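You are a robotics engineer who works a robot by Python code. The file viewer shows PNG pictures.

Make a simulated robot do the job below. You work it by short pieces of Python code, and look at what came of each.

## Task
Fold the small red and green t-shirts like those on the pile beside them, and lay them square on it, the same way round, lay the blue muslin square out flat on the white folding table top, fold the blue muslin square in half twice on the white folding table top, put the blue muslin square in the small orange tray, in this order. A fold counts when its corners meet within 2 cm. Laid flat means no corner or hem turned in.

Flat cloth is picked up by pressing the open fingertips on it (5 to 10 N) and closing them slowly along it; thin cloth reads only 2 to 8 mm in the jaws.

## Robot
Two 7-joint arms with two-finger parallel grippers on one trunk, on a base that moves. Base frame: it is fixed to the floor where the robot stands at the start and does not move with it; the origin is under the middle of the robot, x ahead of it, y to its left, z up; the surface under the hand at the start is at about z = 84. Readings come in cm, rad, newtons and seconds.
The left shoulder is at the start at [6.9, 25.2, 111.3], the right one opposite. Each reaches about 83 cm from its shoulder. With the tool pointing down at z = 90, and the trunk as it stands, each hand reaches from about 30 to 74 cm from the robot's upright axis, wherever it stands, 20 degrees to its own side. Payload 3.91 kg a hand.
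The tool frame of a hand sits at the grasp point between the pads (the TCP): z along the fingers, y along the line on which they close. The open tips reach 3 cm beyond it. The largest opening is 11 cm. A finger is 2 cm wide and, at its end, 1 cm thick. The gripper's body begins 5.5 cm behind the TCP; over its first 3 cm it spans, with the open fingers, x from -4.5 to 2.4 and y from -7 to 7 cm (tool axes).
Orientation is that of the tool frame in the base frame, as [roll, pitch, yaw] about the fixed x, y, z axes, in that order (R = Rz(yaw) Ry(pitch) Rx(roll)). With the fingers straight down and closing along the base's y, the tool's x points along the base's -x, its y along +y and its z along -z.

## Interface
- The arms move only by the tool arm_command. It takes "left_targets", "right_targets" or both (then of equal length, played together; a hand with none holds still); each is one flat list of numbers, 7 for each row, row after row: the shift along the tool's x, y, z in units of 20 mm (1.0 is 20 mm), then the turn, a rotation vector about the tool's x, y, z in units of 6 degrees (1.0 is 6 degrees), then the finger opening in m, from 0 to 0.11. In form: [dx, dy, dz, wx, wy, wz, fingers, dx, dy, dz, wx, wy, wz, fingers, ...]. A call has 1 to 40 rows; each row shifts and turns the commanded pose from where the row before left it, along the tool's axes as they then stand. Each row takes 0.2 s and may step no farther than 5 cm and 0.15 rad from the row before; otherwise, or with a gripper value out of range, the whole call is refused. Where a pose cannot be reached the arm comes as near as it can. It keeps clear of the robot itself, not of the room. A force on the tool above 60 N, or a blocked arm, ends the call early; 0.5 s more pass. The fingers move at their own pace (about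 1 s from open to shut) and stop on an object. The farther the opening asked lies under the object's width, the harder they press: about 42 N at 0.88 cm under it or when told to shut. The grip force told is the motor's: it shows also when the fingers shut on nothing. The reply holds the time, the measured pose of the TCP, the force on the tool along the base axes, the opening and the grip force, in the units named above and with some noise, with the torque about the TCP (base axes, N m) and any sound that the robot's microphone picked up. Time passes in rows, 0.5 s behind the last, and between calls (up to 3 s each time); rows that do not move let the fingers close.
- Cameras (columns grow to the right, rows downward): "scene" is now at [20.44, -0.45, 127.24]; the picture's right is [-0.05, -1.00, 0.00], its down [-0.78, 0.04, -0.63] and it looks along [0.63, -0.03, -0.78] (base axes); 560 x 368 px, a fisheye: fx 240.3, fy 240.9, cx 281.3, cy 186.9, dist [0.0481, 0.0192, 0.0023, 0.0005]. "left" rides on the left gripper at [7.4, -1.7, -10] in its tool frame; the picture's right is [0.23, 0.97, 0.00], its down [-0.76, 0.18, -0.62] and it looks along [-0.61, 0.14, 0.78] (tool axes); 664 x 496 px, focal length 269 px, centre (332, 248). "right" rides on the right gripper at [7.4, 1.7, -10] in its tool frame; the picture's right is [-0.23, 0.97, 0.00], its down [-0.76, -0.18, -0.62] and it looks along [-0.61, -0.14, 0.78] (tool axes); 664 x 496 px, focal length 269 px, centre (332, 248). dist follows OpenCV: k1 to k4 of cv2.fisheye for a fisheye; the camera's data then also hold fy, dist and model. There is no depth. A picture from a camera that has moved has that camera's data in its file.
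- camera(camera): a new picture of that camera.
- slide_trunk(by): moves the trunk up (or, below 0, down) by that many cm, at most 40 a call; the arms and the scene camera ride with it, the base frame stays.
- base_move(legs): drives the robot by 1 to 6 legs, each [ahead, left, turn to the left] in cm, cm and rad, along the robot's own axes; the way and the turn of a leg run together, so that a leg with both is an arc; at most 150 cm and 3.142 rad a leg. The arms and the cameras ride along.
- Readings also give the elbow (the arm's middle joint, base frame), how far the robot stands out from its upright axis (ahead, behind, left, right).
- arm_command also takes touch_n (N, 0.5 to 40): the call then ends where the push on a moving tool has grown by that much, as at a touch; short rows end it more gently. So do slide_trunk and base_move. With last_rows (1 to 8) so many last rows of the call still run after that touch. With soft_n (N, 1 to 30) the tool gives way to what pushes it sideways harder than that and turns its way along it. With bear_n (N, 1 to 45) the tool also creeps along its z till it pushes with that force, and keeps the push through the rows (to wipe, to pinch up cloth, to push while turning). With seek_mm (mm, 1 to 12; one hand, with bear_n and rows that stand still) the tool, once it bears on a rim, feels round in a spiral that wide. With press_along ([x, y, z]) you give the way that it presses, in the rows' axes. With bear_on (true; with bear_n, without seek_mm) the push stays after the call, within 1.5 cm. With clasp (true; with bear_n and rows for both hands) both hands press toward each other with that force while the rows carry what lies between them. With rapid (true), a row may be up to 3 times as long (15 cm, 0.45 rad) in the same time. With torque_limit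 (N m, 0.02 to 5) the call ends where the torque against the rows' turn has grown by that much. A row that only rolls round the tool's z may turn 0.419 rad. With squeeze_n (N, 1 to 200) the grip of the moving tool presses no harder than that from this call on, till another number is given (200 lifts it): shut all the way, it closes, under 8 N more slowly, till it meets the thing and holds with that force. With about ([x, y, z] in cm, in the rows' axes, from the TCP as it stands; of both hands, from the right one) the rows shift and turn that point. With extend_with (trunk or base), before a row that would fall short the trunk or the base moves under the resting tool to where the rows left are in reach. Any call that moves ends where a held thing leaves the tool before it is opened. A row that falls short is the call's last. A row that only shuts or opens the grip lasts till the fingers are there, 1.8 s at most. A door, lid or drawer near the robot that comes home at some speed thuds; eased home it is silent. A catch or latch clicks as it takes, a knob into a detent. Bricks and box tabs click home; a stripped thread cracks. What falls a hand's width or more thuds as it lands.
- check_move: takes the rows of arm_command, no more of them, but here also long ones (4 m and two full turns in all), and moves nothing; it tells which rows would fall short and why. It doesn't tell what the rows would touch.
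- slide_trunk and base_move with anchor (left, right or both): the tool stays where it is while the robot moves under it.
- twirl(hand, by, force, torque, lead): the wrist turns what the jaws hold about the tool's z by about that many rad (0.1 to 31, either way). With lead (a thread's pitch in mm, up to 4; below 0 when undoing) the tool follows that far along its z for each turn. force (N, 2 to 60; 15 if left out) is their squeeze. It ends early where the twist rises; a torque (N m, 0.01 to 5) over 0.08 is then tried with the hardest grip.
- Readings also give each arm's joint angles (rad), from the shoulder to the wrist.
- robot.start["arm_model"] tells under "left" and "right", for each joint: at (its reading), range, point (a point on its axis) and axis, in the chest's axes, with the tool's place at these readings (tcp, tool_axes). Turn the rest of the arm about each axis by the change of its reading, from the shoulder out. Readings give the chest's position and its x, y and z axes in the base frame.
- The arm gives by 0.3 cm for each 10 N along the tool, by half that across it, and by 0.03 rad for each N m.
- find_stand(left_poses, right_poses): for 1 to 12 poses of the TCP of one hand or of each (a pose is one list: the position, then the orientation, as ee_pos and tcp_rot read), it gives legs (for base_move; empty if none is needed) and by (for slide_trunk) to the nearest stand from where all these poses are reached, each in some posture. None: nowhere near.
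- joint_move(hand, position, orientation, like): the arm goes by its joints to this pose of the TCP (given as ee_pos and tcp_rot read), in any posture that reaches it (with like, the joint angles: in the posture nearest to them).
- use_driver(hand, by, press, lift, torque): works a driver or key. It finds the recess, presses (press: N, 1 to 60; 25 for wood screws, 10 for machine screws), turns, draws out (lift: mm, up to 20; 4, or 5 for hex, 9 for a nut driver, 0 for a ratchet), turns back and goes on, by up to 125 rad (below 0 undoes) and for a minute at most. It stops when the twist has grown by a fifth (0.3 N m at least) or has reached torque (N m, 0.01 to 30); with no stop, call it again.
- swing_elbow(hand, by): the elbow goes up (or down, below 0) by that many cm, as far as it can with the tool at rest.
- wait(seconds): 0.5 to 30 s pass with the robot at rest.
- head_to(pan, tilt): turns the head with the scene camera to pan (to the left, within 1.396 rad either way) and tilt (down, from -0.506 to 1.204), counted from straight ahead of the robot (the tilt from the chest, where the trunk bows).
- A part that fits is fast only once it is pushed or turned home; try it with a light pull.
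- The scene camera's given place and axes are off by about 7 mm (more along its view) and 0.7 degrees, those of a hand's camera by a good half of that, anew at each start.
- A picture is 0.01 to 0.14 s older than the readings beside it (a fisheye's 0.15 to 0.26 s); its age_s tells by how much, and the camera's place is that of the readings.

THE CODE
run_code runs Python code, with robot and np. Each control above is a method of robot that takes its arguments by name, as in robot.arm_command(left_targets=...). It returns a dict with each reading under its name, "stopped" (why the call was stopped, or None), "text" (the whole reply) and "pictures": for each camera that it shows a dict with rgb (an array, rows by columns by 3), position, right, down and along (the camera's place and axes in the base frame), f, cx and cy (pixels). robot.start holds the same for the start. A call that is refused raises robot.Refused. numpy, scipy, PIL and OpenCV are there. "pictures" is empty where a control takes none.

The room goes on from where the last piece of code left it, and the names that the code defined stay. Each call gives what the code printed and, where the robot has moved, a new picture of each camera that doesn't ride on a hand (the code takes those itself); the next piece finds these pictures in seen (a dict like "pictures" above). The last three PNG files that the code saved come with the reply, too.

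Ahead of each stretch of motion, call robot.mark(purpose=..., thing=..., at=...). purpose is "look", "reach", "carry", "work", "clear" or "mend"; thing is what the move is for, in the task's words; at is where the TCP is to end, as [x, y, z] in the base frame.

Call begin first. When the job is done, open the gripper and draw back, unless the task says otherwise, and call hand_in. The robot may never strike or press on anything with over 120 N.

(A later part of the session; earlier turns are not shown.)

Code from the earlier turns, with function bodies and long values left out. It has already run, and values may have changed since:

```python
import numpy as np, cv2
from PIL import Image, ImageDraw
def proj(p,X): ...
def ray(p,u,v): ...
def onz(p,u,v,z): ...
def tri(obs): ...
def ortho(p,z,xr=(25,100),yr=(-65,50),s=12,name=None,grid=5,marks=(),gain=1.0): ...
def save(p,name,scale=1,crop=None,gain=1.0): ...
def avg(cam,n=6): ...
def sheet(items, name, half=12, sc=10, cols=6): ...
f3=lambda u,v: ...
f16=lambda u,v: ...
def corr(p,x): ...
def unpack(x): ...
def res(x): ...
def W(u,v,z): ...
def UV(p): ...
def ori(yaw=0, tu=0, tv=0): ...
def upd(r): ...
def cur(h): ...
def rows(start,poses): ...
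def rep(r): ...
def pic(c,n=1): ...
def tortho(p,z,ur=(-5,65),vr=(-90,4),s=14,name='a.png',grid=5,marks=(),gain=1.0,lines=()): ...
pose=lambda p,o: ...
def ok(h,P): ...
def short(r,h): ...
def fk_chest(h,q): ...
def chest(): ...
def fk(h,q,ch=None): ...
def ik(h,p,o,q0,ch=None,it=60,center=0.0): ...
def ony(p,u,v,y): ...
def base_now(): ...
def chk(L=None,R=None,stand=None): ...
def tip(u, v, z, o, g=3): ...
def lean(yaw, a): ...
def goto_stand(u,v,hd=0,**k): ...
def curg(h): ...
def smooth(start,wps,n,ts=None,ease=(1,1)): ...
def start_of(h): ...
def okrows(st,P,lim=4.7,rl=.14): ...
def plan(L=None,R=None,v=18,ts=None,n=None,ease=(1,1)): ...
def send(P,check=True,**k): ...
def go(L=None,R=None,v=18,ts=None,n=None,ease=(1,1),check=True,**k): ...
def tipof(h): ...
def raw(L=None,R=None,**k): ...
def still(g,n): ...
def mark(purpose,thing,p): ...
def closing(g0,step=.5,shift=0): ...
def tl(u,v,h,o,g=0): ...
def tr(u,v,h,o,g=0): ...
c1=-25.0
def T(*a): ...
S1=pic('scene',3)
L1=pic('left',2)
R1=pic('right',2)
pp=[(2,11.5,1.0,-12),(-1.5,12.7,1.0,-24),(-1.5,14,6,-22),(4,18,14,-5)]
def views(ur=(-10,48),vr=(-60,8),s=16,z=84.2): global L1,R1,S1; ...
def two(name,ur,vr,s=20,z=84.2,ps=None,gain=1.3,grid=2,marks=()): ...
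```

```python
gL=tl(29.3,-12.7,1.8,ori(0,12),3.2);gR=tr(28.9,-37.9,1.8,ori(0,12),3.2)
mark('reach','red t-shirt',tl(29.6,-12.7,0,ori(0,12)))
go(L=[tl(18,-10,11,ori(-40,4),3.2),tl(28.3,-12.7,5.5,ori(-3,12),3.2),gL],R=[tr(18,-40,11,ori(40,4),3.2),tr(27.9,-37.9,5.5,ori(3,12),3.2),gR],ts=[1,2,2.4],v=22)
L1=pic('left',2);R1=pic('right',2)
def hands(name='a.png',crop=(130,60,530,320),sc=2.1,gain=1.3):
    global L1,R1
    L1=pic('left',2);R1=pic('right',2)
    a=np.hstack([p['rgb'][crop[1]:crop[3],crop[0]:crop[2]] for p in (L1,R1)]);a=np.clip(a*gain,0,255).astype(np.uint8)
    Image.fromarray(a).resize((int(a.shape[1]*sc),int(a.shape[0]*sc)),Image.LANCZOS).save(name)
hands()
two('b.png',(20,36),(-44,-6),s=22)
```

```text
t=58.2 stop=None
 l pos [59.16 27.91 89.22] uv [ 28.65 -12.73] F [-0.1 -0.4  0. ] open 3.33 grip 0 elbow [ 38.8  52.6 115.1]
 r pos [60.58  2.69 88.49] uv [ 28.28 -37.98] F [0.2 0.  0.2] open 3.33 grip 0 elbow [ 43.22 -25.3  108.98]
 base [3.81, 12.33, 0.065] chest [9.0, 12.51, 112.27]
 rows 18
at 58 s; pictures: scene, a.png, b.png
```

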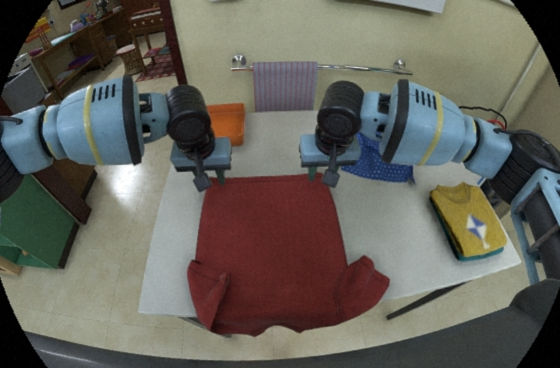

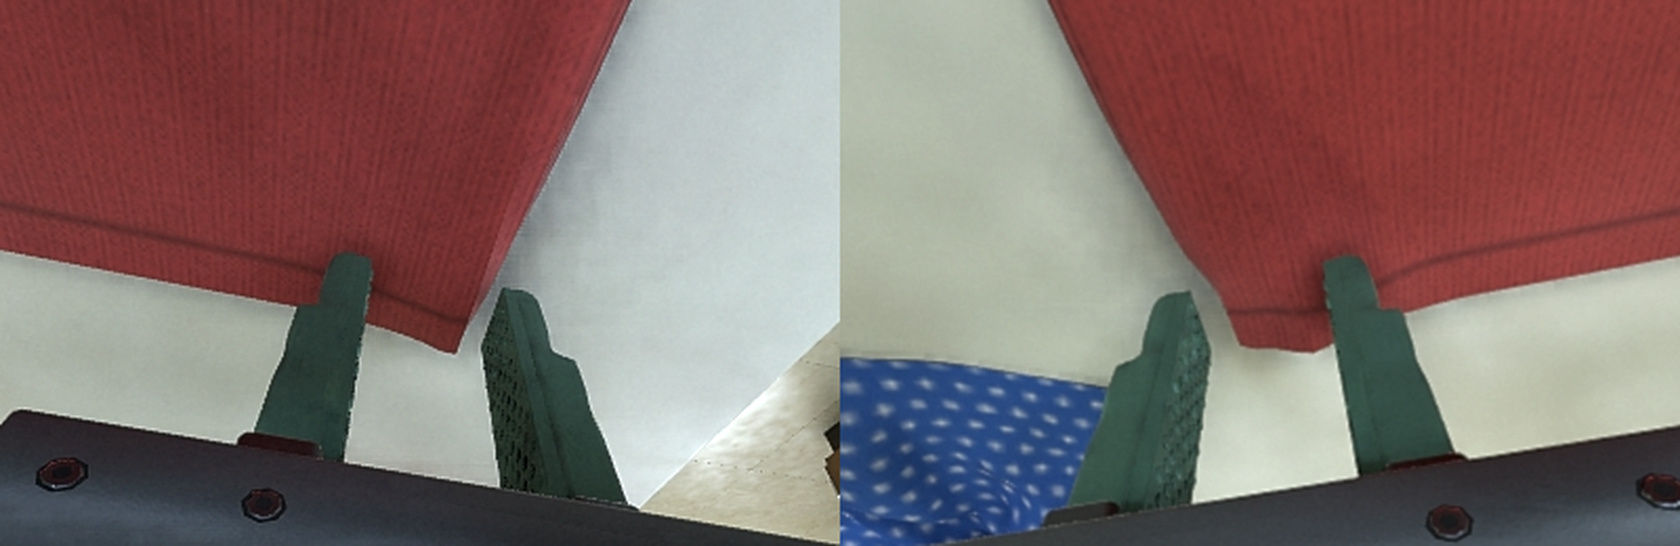

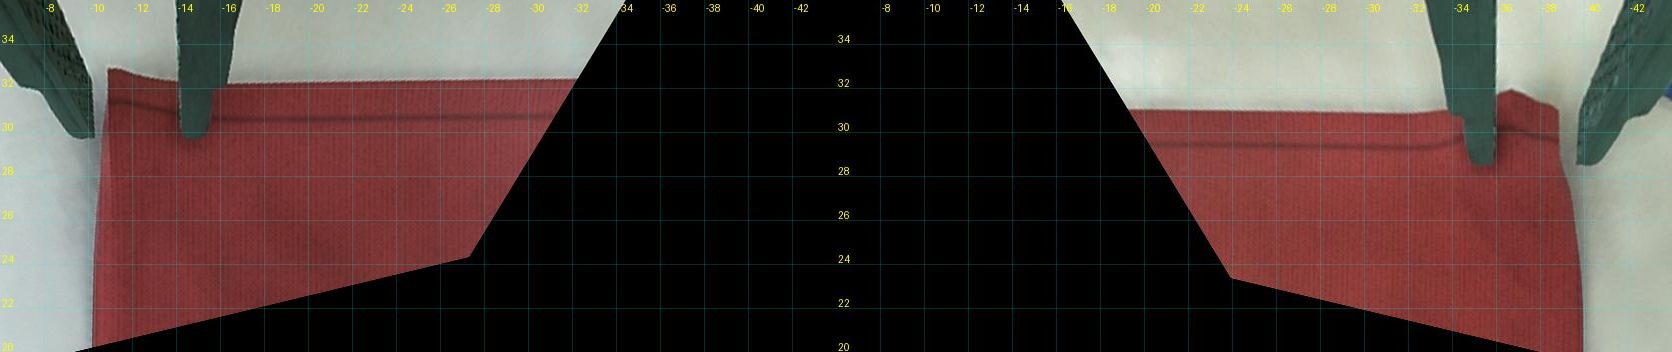

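```python
r=raw(L=still(3.3,8)+closing(3.3,.6,-.5),R=still(3.3,8)+closing(3.3,.6,.5),bear_n=7)
hands()
```

```text
t=61.5 stop=None
 l pos [59.64 27.14 87.7 ] uv [ 29.07 -13.53] F [ 0.  -0.1  7.3] open 0.35 grip 18 elbow [ 39.29  51.79 114.  ]
 r pos [60.81  3.62 87.1 ] uv [ 28.57 -37.07] F [-0.9  0.   5.7] open 0.33 grip 42 elbow [ 43.51 -24.28 108.1 ]
 base [3.81, 12.33, 0.065] chest [8.91, 12.52, 112.25]
 tips [ 29.7  -13.53  84.77] [ 29.21 -37.08  84.17]
at 61 s; pictures: scene, a.png
```

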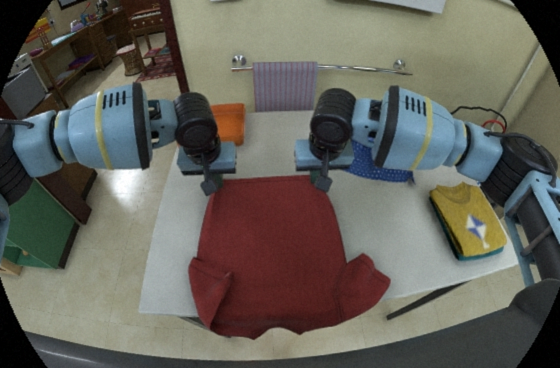

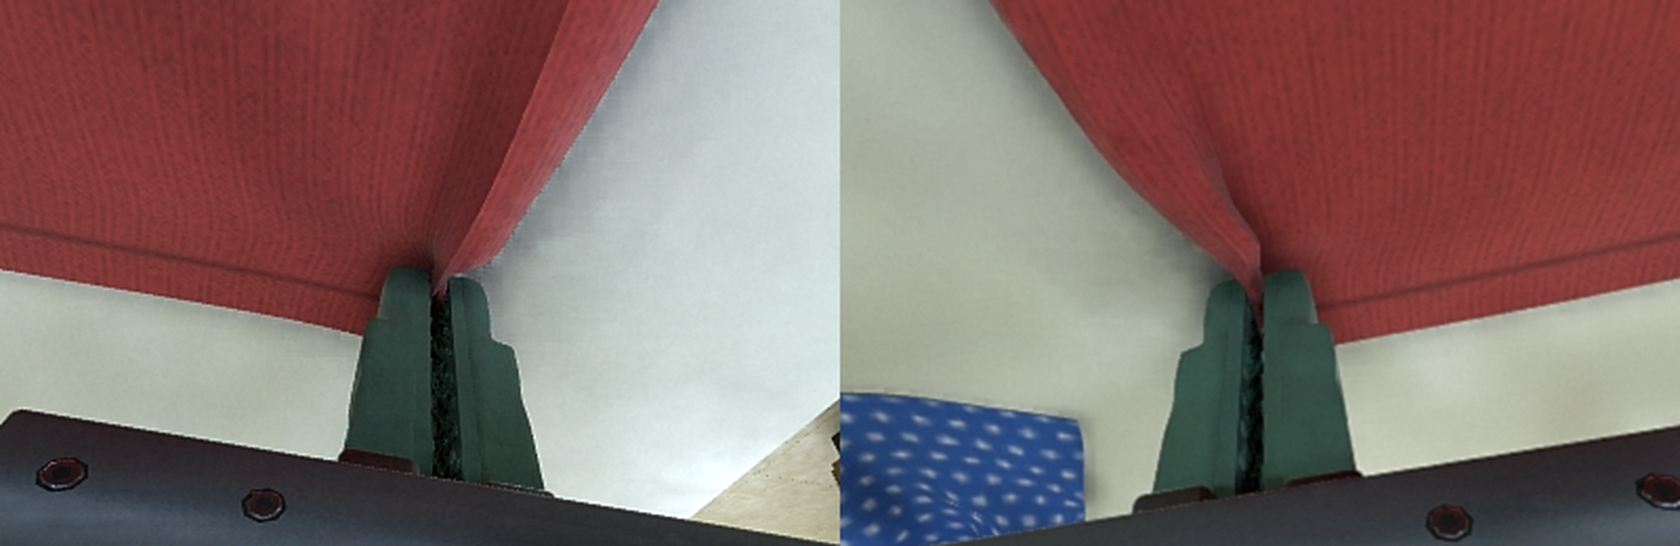

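```python
mark('work','red t-shirt',tl(39.7,-13.6,1,ori(0,20)))
go(L=[tl(31.5,-13.4,1.3,ori(0,13)),tl(39.9,-13.6,1.0,ori(0,20))],R=[tr(31,-37.2,1.3,ori(0,13)),tr(39.4,-37.7,1.0,ori(0,20))],v=9)
views()
```

```text
t=63.7 stop=None
 l pos [69.45 27.68 88.01] uv [ 38.9  -13.69] F [ 0.  -1.9  0. ] open 0.35 grip 18 elbow [ 41.   47.8 112.6]
 r pos [70.69  3.63 87.28] uv [ 38.43 -37.76] F [-0.6  1.2  0.2] open 0.33 grip 42 elbow [ 44.7  -20.49 107.92]
 base [3.81, 12.33, 0.065] chest [9.01, 12.5, 112.17]
 rows 8
at 64 s; pictures: scene, d.png, a.png
```

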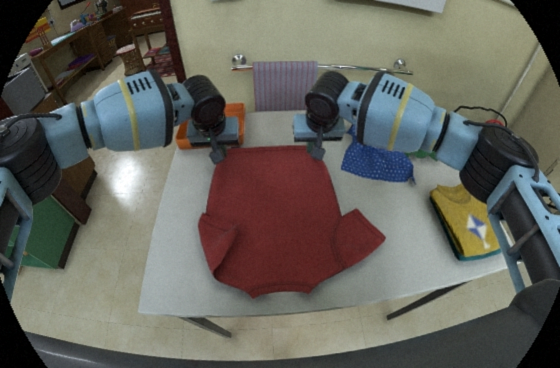

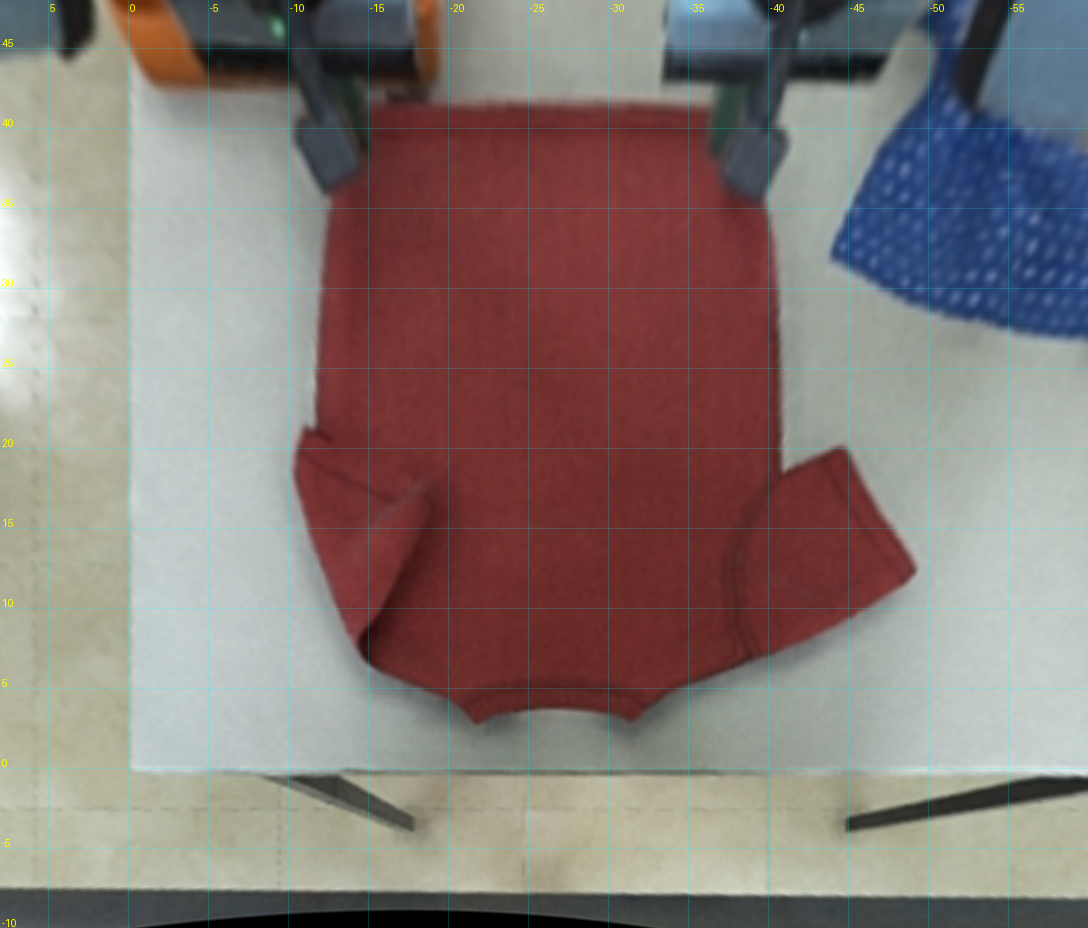

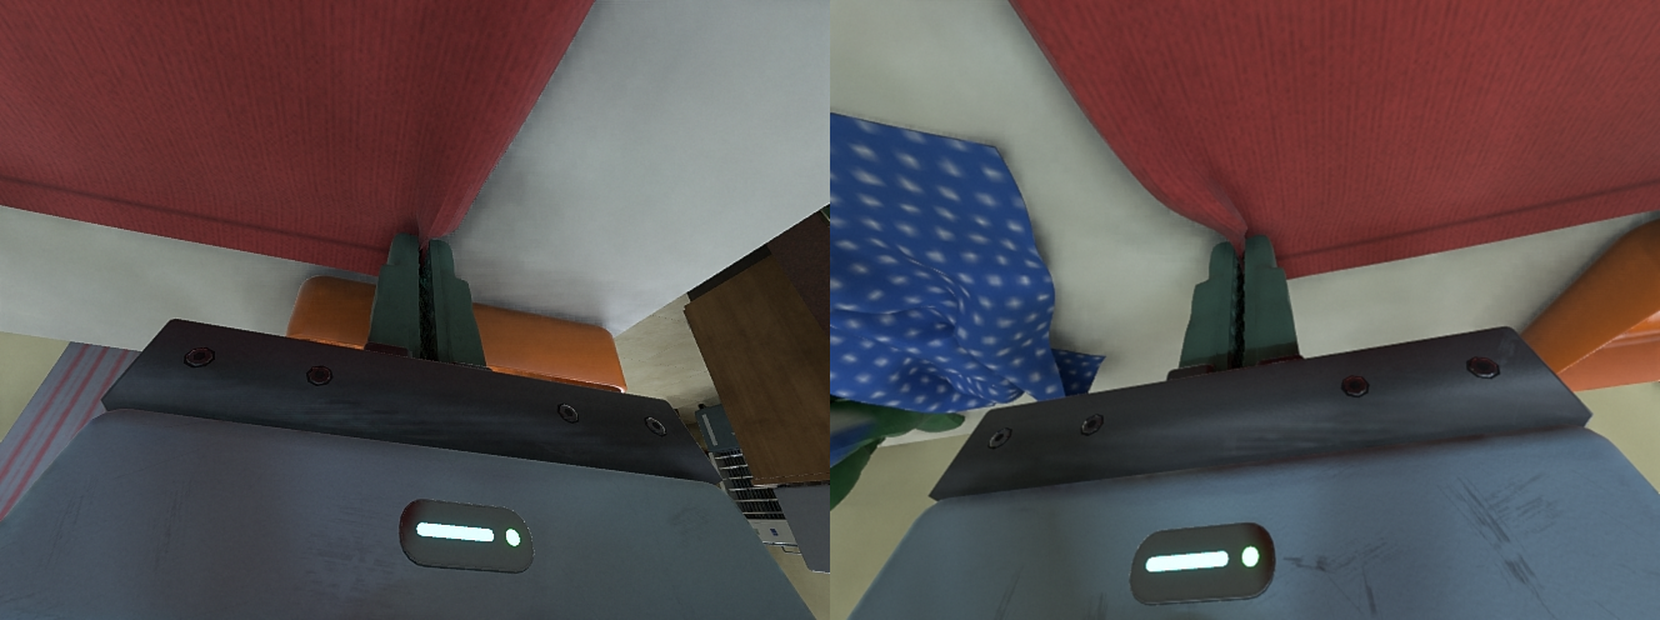

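```python
mark('clear','red t-shirt',tr(38,-38,5,ori(0,20)))
raw(R=[[0,0,0,0,0,0,.018],[0,0,0,0,0,0,.03]])
o=lean(117,20)
mark('reach','red t-shirt',tr(16.5,-17,1,o))
go(R=[tr(38,-38,4.5,ori(5,19),3.5),tr(27,-32,11,lean(55,15),5),tr(17.5,-19,7,o,6.5)],v=22)
S1=pic('scene',3);R1=pic('right',2);save(R1,'b.png',3,crop=(130,40,560,320),gain=1.4)
two('a.png',(2,26),(-30,-6),s=30,ps=(S1,R1),z=85)
```

```text
t=64.9 stop=None
 l pos [69.45 27.73 88.  ] uv [ 38.9  -13.64] F [-0.2 -0.8  0. ] open 0.35 grip 18 elbow [ 40.92  47.8  112.62]
 r pos [70.7   3.61 87.3 ] uv [ 38.44 -37.78] F [-0.1 -0.3 -0.1] open 3.02 grip 0 elbow [ 44.69 -20.62 107.89]
 base [3.81, 12.33, 0.065] chest [9.02, 12.5, 112.16]
 tips [ 39.92 -13.64  85.18] [ 39.45 -37.78  84.48]
t=69.0 stop=None
 l pos [69.44 27.7  87.97] uv [ 38.89 -13.66] F [-0.2 -0.8 -0.2] open 0.35 grip 18 elbow [ 40.89  47.81 112.71]
 r pos [49.03 19.98 93.51] uv [ 17.98 -19.92] F [ 0.  -0.3  0. ] open 6.42 grip 0 elbow [ 45.59 -15.5  108.1 ]
 base [3.81, 12.33, 0.065] chest [9.01, 12.52, 112.28]
 rows 18
at 69 s; pictures: scene, b.png, a.png
```

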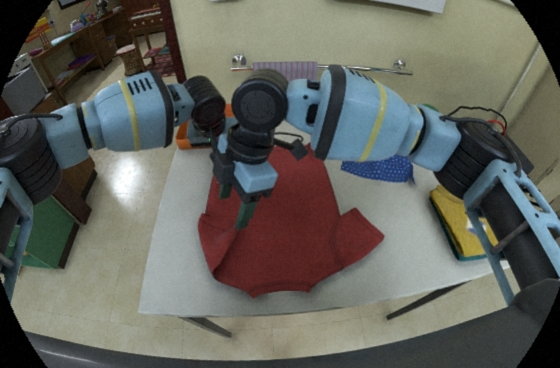

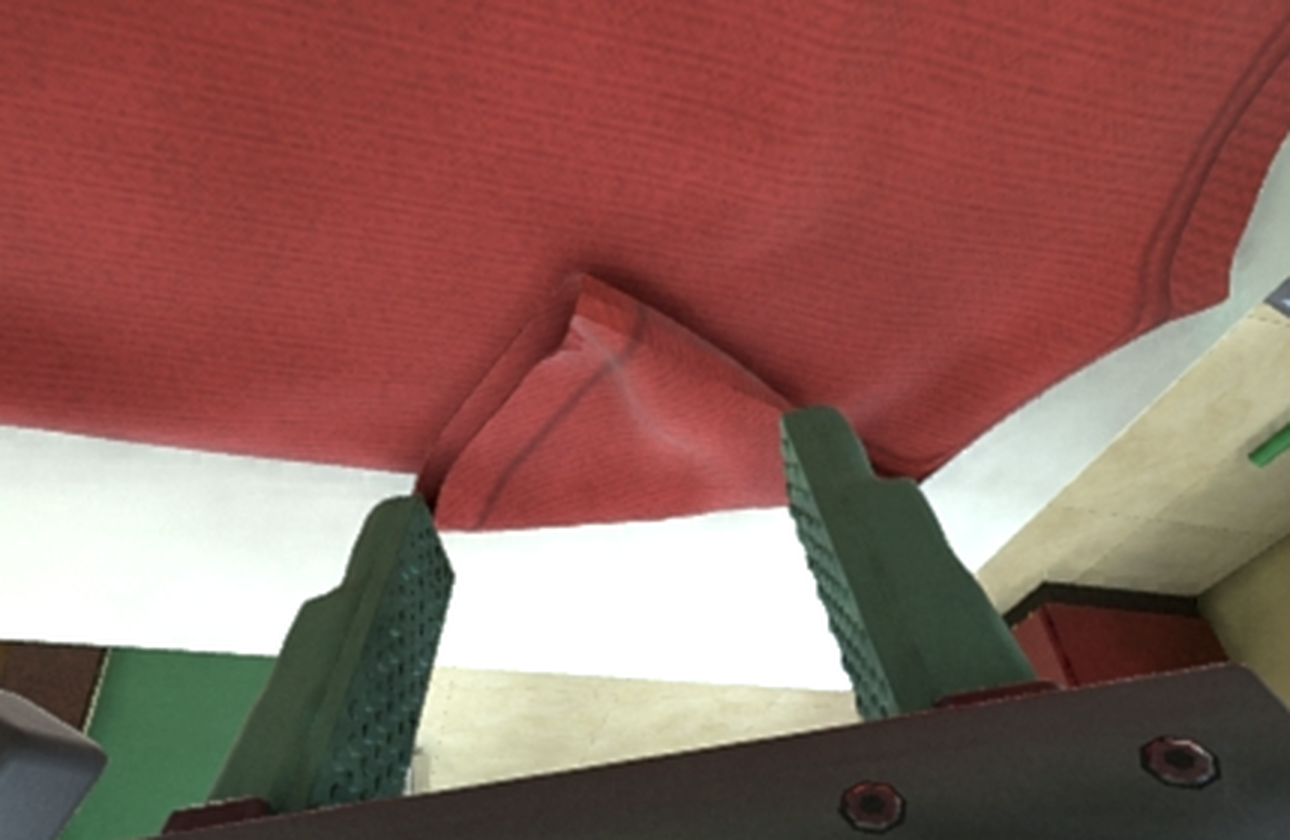

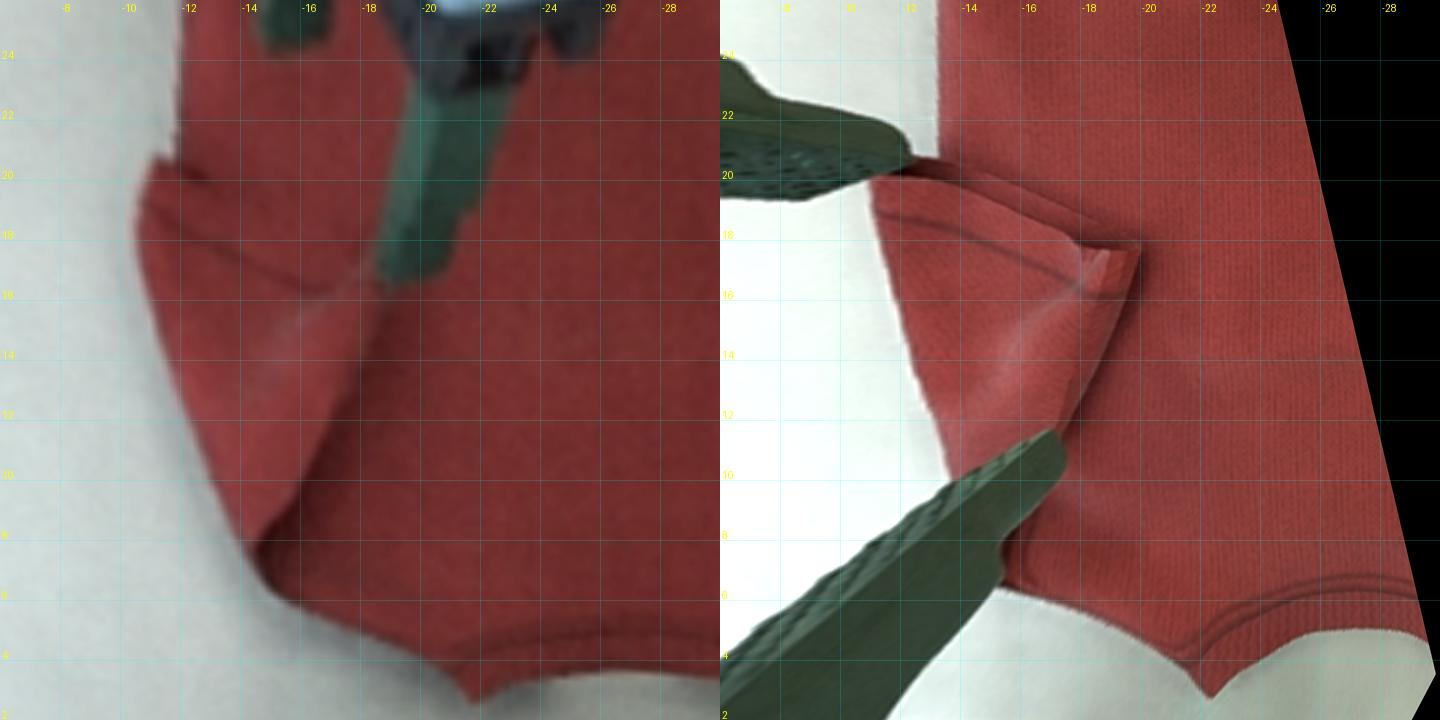

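```python
go(R=[tr(16.4,-17.3,3.5,o,6.8),tr(16.2,-16.9,0.9,o,6.8)],v=12)
R1=pic('right',2);save(R1,'b.png',3,crop=(130,40,560,320),gain=1.4)
r=raw(R=closing(6.8,1.1))
R1=pic('right',2);save(R1,'c.png',3,crop=(130,40,560,320),gain=1.4)
```

```text
t=70.2 stop=None
 l pos [69.44 27.71 87.98] uv [ 38.89 -13.65] F [-0.2 -0.8  0.1] open 0.35 grip 18 elbow [ 40.91  47.8  112.59]
 r pos [47.62 22.02 87.47] uv [ 16.72 -17.78] F [ 0.  -0.4  0. ] open 6.72 grip 0 elbow [ 45.31 -13.9  105.19]
 base [3.81, 12.33, 0.065] chest [9.05, 12.5, 112.2]
 rows 4
t=83.0 stop=None
 l pos [69.44 27.71 87.97] uv [ 38.89 -13.65] F [ 0.  -0.9 -0.1] open 0.35 grip 18 elbow [ 40.91  47.8  112.59]
 r pos [47.6  22.02 87.51] uv [ 16.7  -17.78] F [ 0.  -0.3  0.1] open 0.42 grip 42 elbow [ 45.31 -13.9  105.19]
 base [3.81, 12.33, 0.065] chest [9.04, 12.5, 112.2]
 tips [ 39.91 -13.66  85.15] [ 16.23 -16.86  84.69]
at 83 s; pictures: scene, b.png, c.png
```

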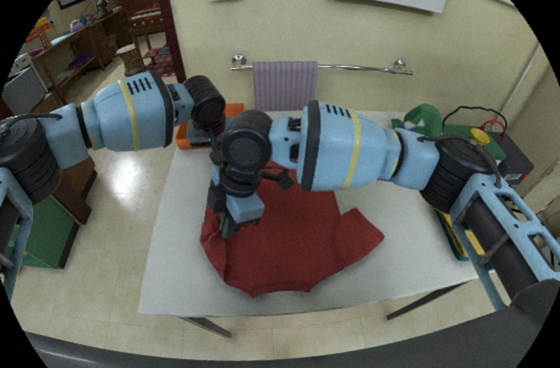

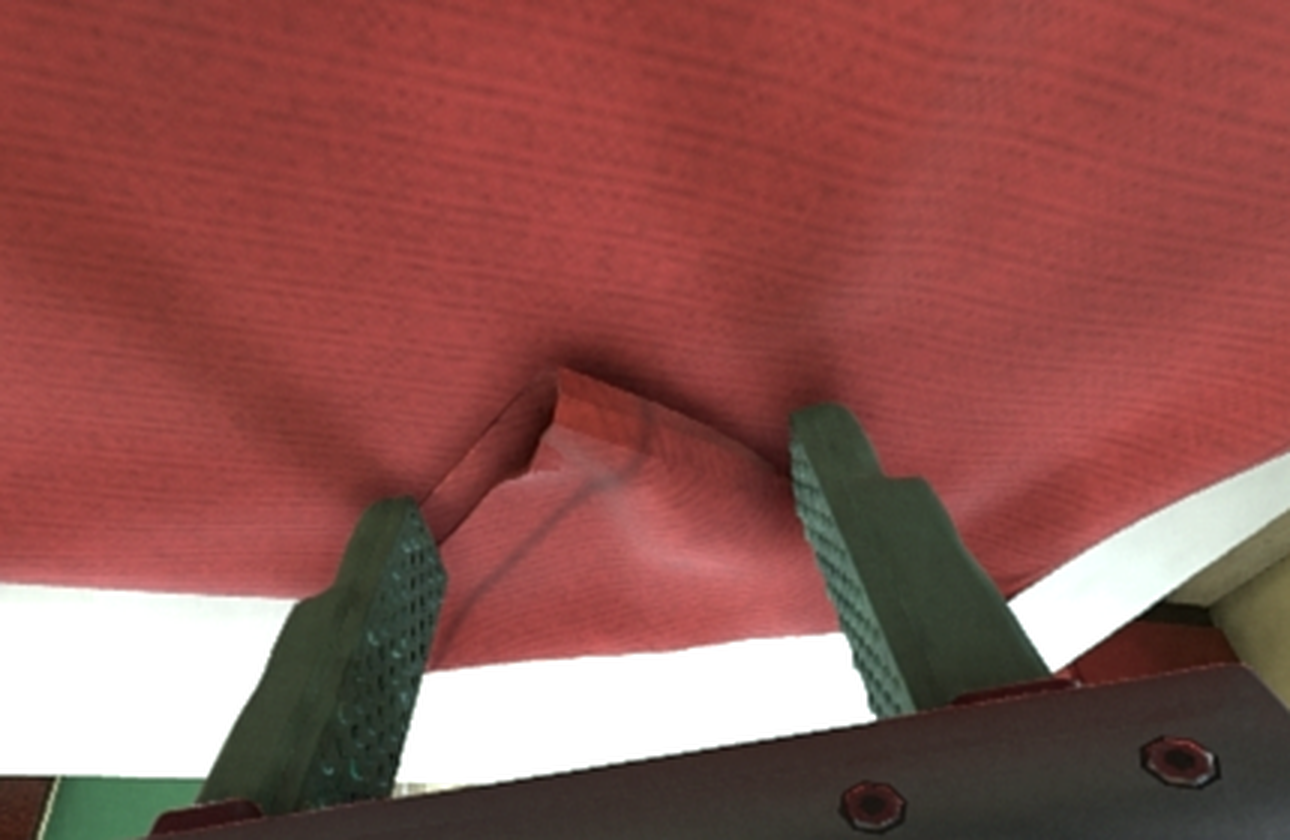

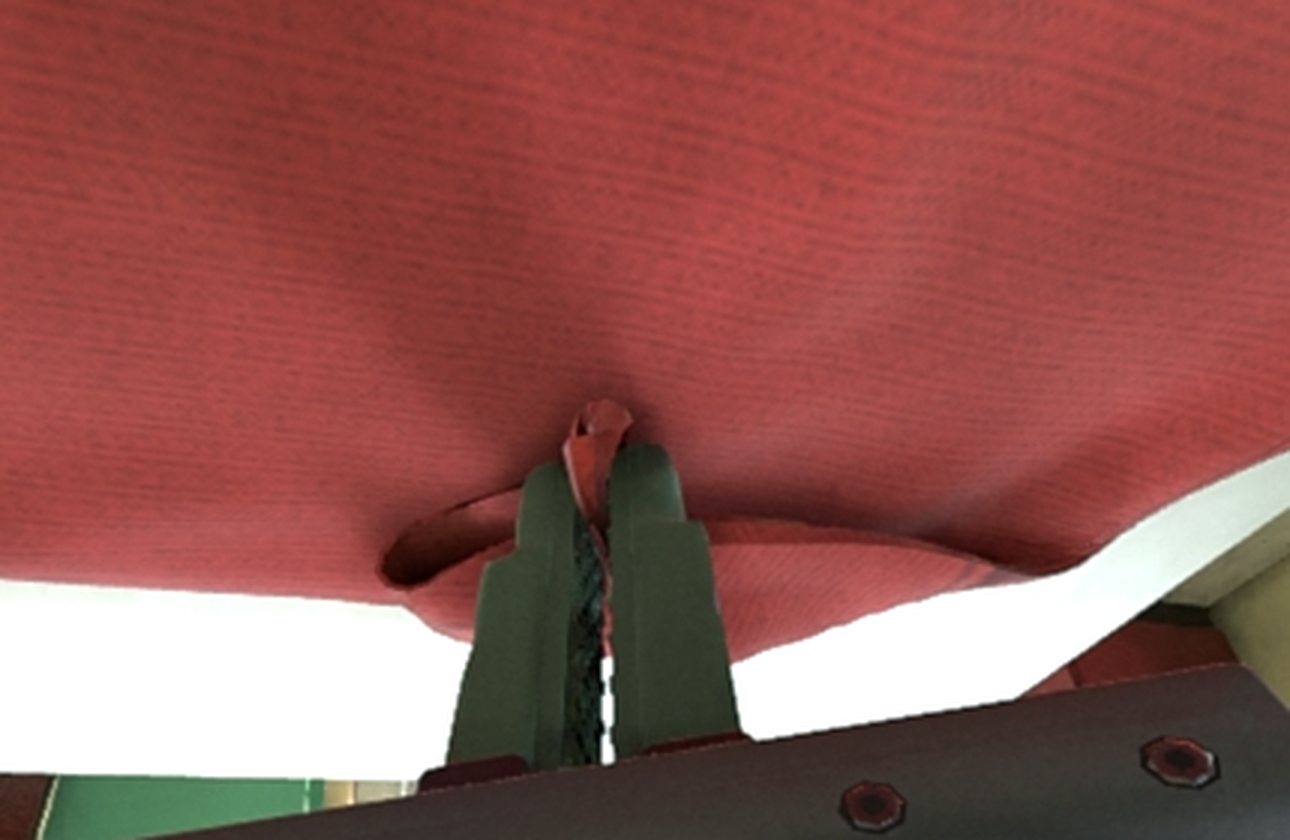

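```python
mark('work','red t-shirt',tr(12.5,-29.3,1.5,lean(82,20)))
go(L=[tl(39.9,-14.3,2.8,ori(0,20,0)),tl(39.8,-17.5,4.0,ori(0,20,5)),tl(39.8,-21.3,1.6,ori(0,20,12))],
   R=[tr(15.5,-18.3,4.5,lean(108,20)),tr(13.8,-23.8,6,lean(93,20)),tr(12.5,-29.3,1.6,lean(82,20))],ts=[1,2.2,3.6],v=9)
views()
```

```text
t=86.3 stop=None
 l pos [69.86 19.52 88.8 ] uv [ 38.73 -21.85] F [-0.5 -0.7  0.1] open 0.35 grip 17 elbow [ 42.4   36.5  112.79]
 r pos [44.09  9.21 88.23] uv [ 12.29 -30.31] F [ 0.4 -0.2 -0.2] open 0.40 grip 42 elbow [ 41.52 -28.   105.8 ]
 base [3.81, 12.33, 0.065] chest [9.04, 12.51, 112.22]
 rows 14
at 86 s; pictures: scene, d.png, a.png
```

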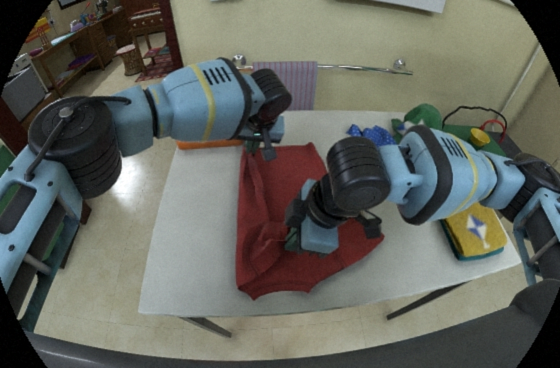

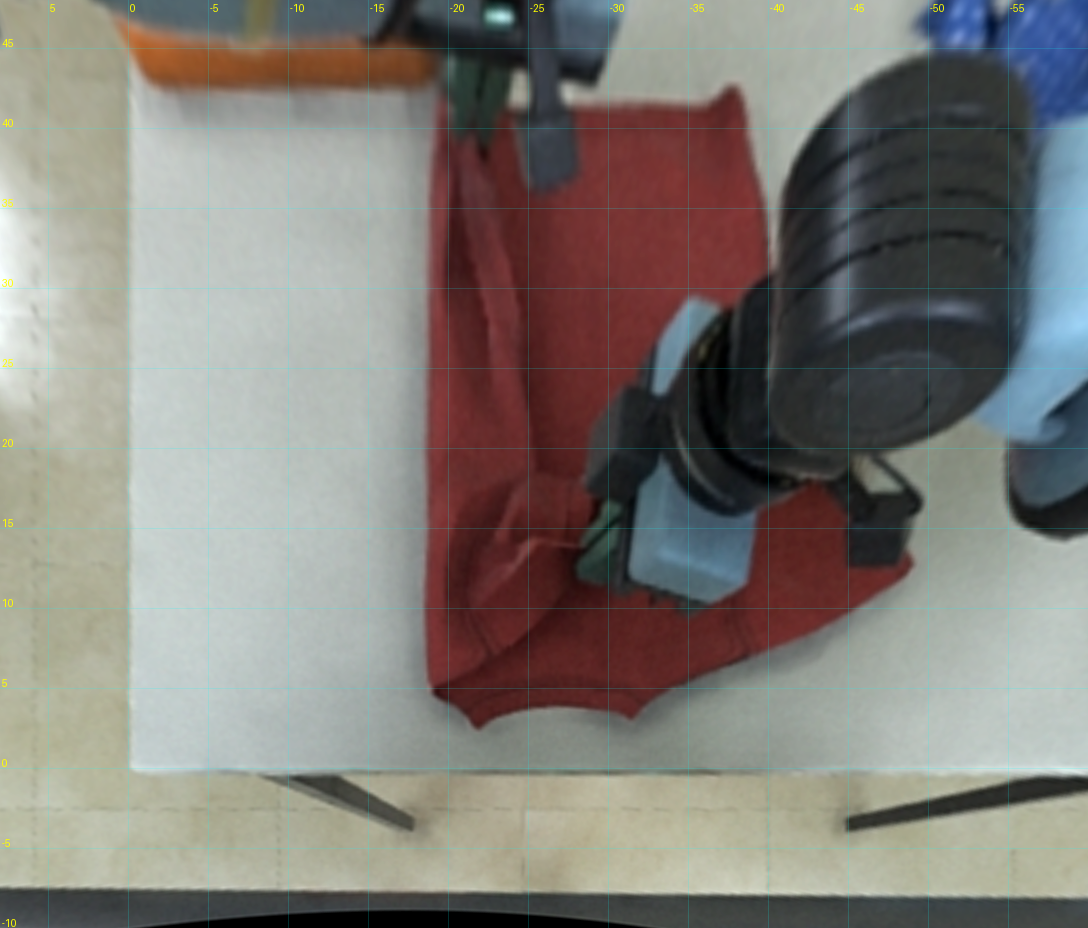

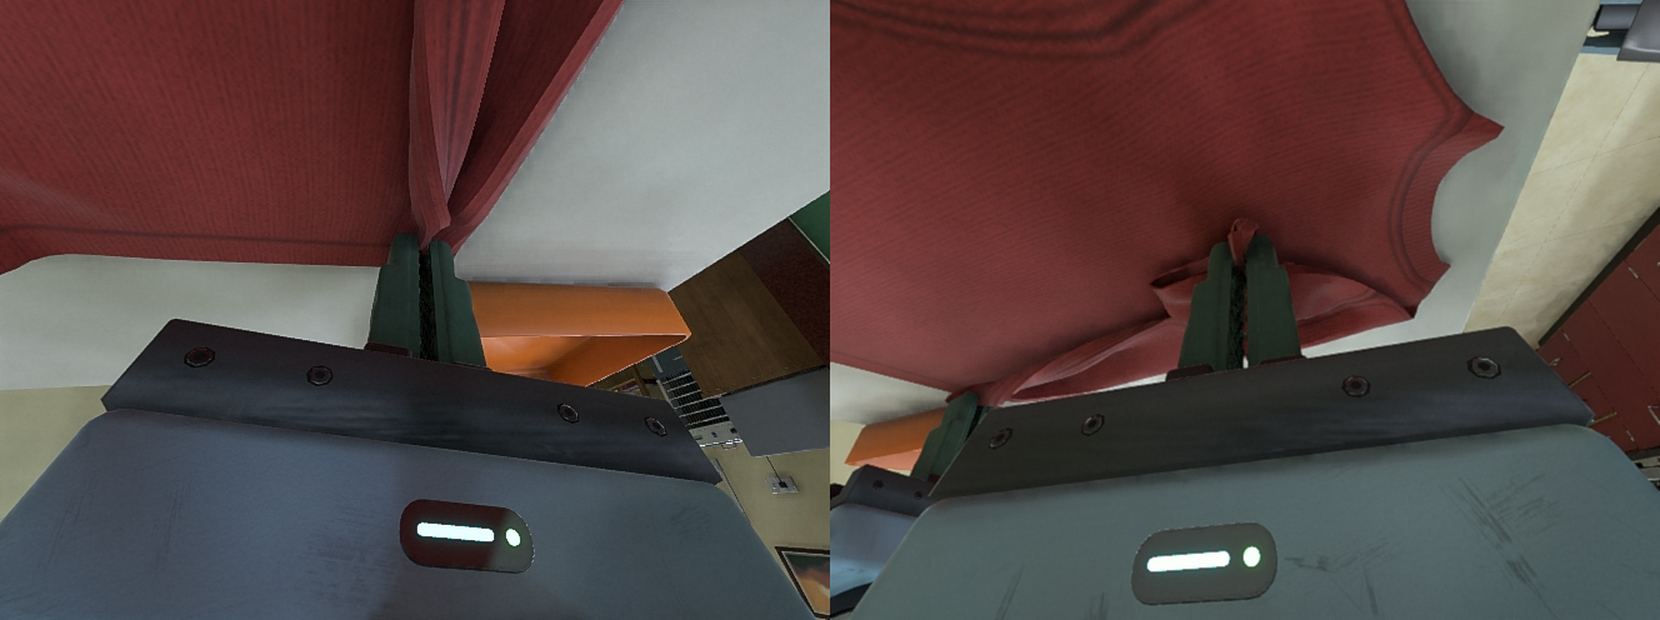

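```python
mark('clear','red t-shirt',tl(28,-24,12,ori(0,10)))
go(L=[tl(39.8,-22.4,1.6,ori(0,20,12),2.6),tl(39.8,-24.6,2.0,ori(0,20,12),3),tl(38.5,-25.5,6,ori(0,18,10),3),tl(26,-20,15,ori(-20,8,0),3.3)],
   R=[tr(12.5,-29.4,1.6,lean(82,20),4.5),tr(12.5,-29.7,2.3,lean(82,20),5.5),tr(13,-31.5,7,lean(78,18),5),tr(22,-44,15,ori(40,8),3.3)],ts=[1.3,2.3,3.3,6.5],v=20)
views()
```

```text
t=89.4 stop=None
 l pos [ 56.65  20.42 102.48] uv [ 25.61 -20.02] F [ 0.1 -0.6 -0.1] open 3.35 grip 0 elbow [ 39.7   47.62 120.5 ]
 r pos [ 54.41  -3.82 101.73] uv [ 21.66 -44.04] F [-0.3 -0.3 -0.1] open 3.38 grip 0 elbow [ 39.49 -31.8  114.99]
 base [3.81, 12.33, 0.065] chest [9.06, 12.5, 112.2]
 rows 13
at 89 s; pictures: scene, d.png, a.png
```

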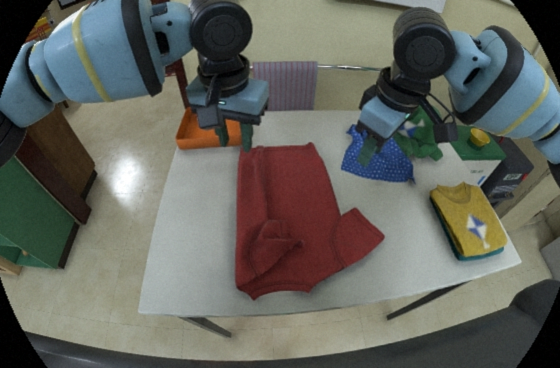

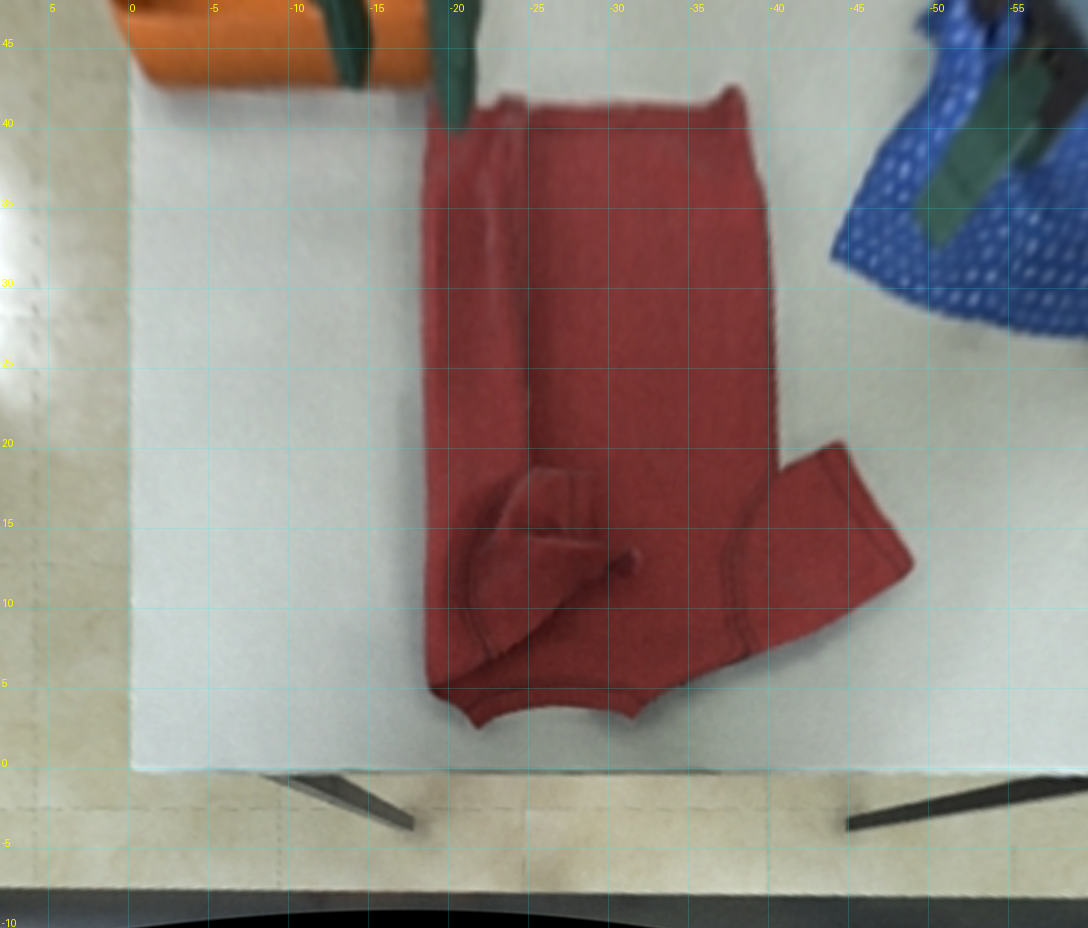

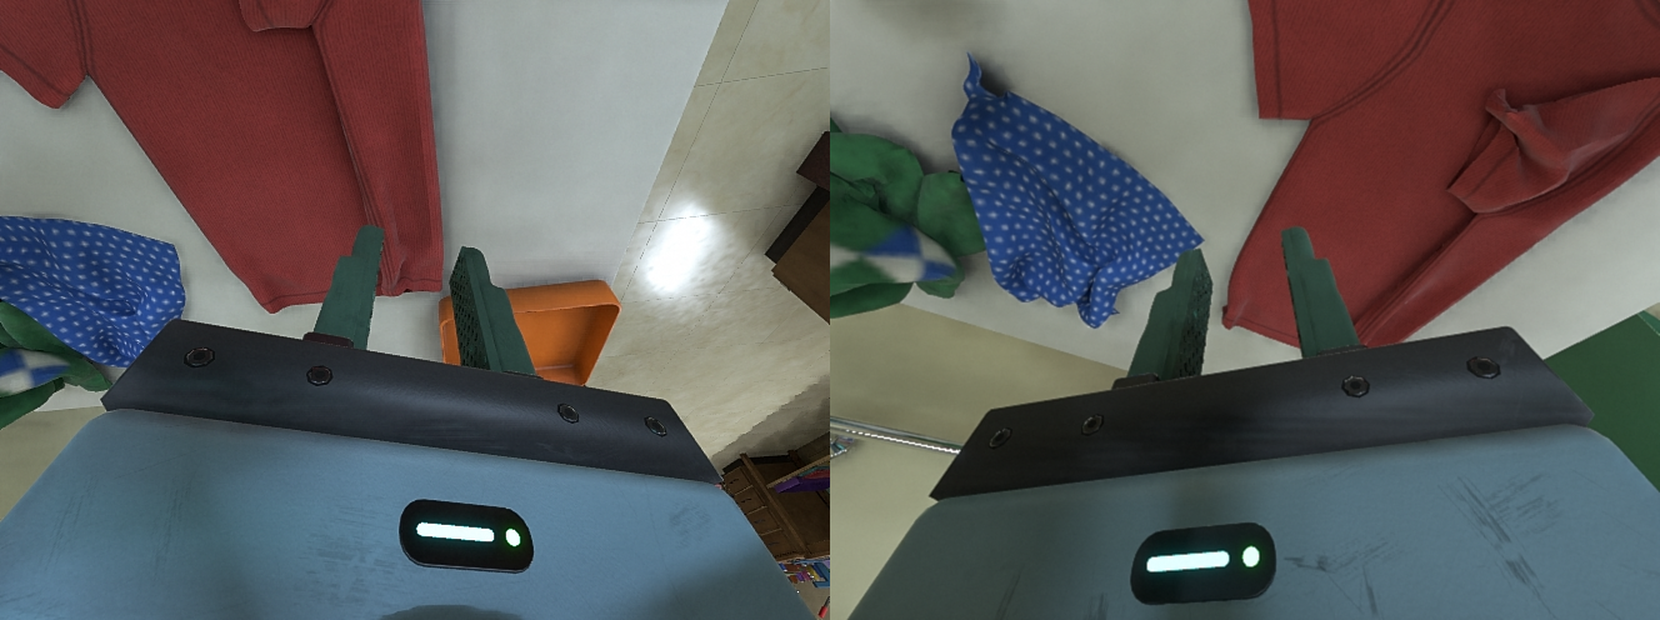

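```python
gL=tl(14.0,-46.7,1.8,ori(30),3.3);gR=tr(39.2,-37.8,3.0,ori(0,20),3.6)
mark('reach','red t-shirt',tl(14.0,-46.7,0,ori(30)))
goto_stand(-27.3,-39)
go(L=[tl(15,-45,6.5,ori(26),3.3),gL],R=[tr(37,-39.5,7.5,ori(4,19),3.6),gR],ts=[3,4],v=22)
hands()
two('b.png',(30,46),(-46,-28),s=35,ps=(R1,),z=84.3)
two('c.png',(6,24),(-54,-36),s=35,ps=(L1,),z=84.9)
```

```text
t=91.5 stop=None
 l pos [ 58.03   6.13 102.46] uv [ 25.98 -34.37] F [-0.1 -0.7 -0.1] open 3.35 grip 0 elbow [ 40.89  33.11 120.49]
 r pos [ 55.96 -18.1  101.77] uv [ 22.19 -58.39] F [ 0.  -0.3  0. ] open 3.38 grip 0 elbow [ 41.31 -46.21 115.  ]
 base [5.23, -2.39, 0.078] chest [10.5, -2.1, 112.17]
stand [-27.3  -39.12] 0.39907080202042067
t=93.3 stop=stopped in row 8 (left hand): the force on the tool passed its limit at 65 N (the readings are from after the stop) (hand on the other arm); the commanded pose is now the measured one
 l pos [50.48 -1.11 96.83] uv [ 17.93 -41.06] F [-0.6 -0.1 -0.5] open 3.35 grip 0 elbow [ 42.29  30.31 117.9 ]
 r pos [65.48 -3.52 97.44] uv [ 32.72 -44.52] F [ 0.9 -0.6 -0.7] open 3.38 grip 0 elbow [ 46.8  -34.11 112.2 ]
 base [5.23, -2.44, 0.078] chest [10.45, -2.19, 112.23]
 rows 12
at 93 s; hardest force stop 65 N; pictures: scene, a.png, b.png, c.png
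```

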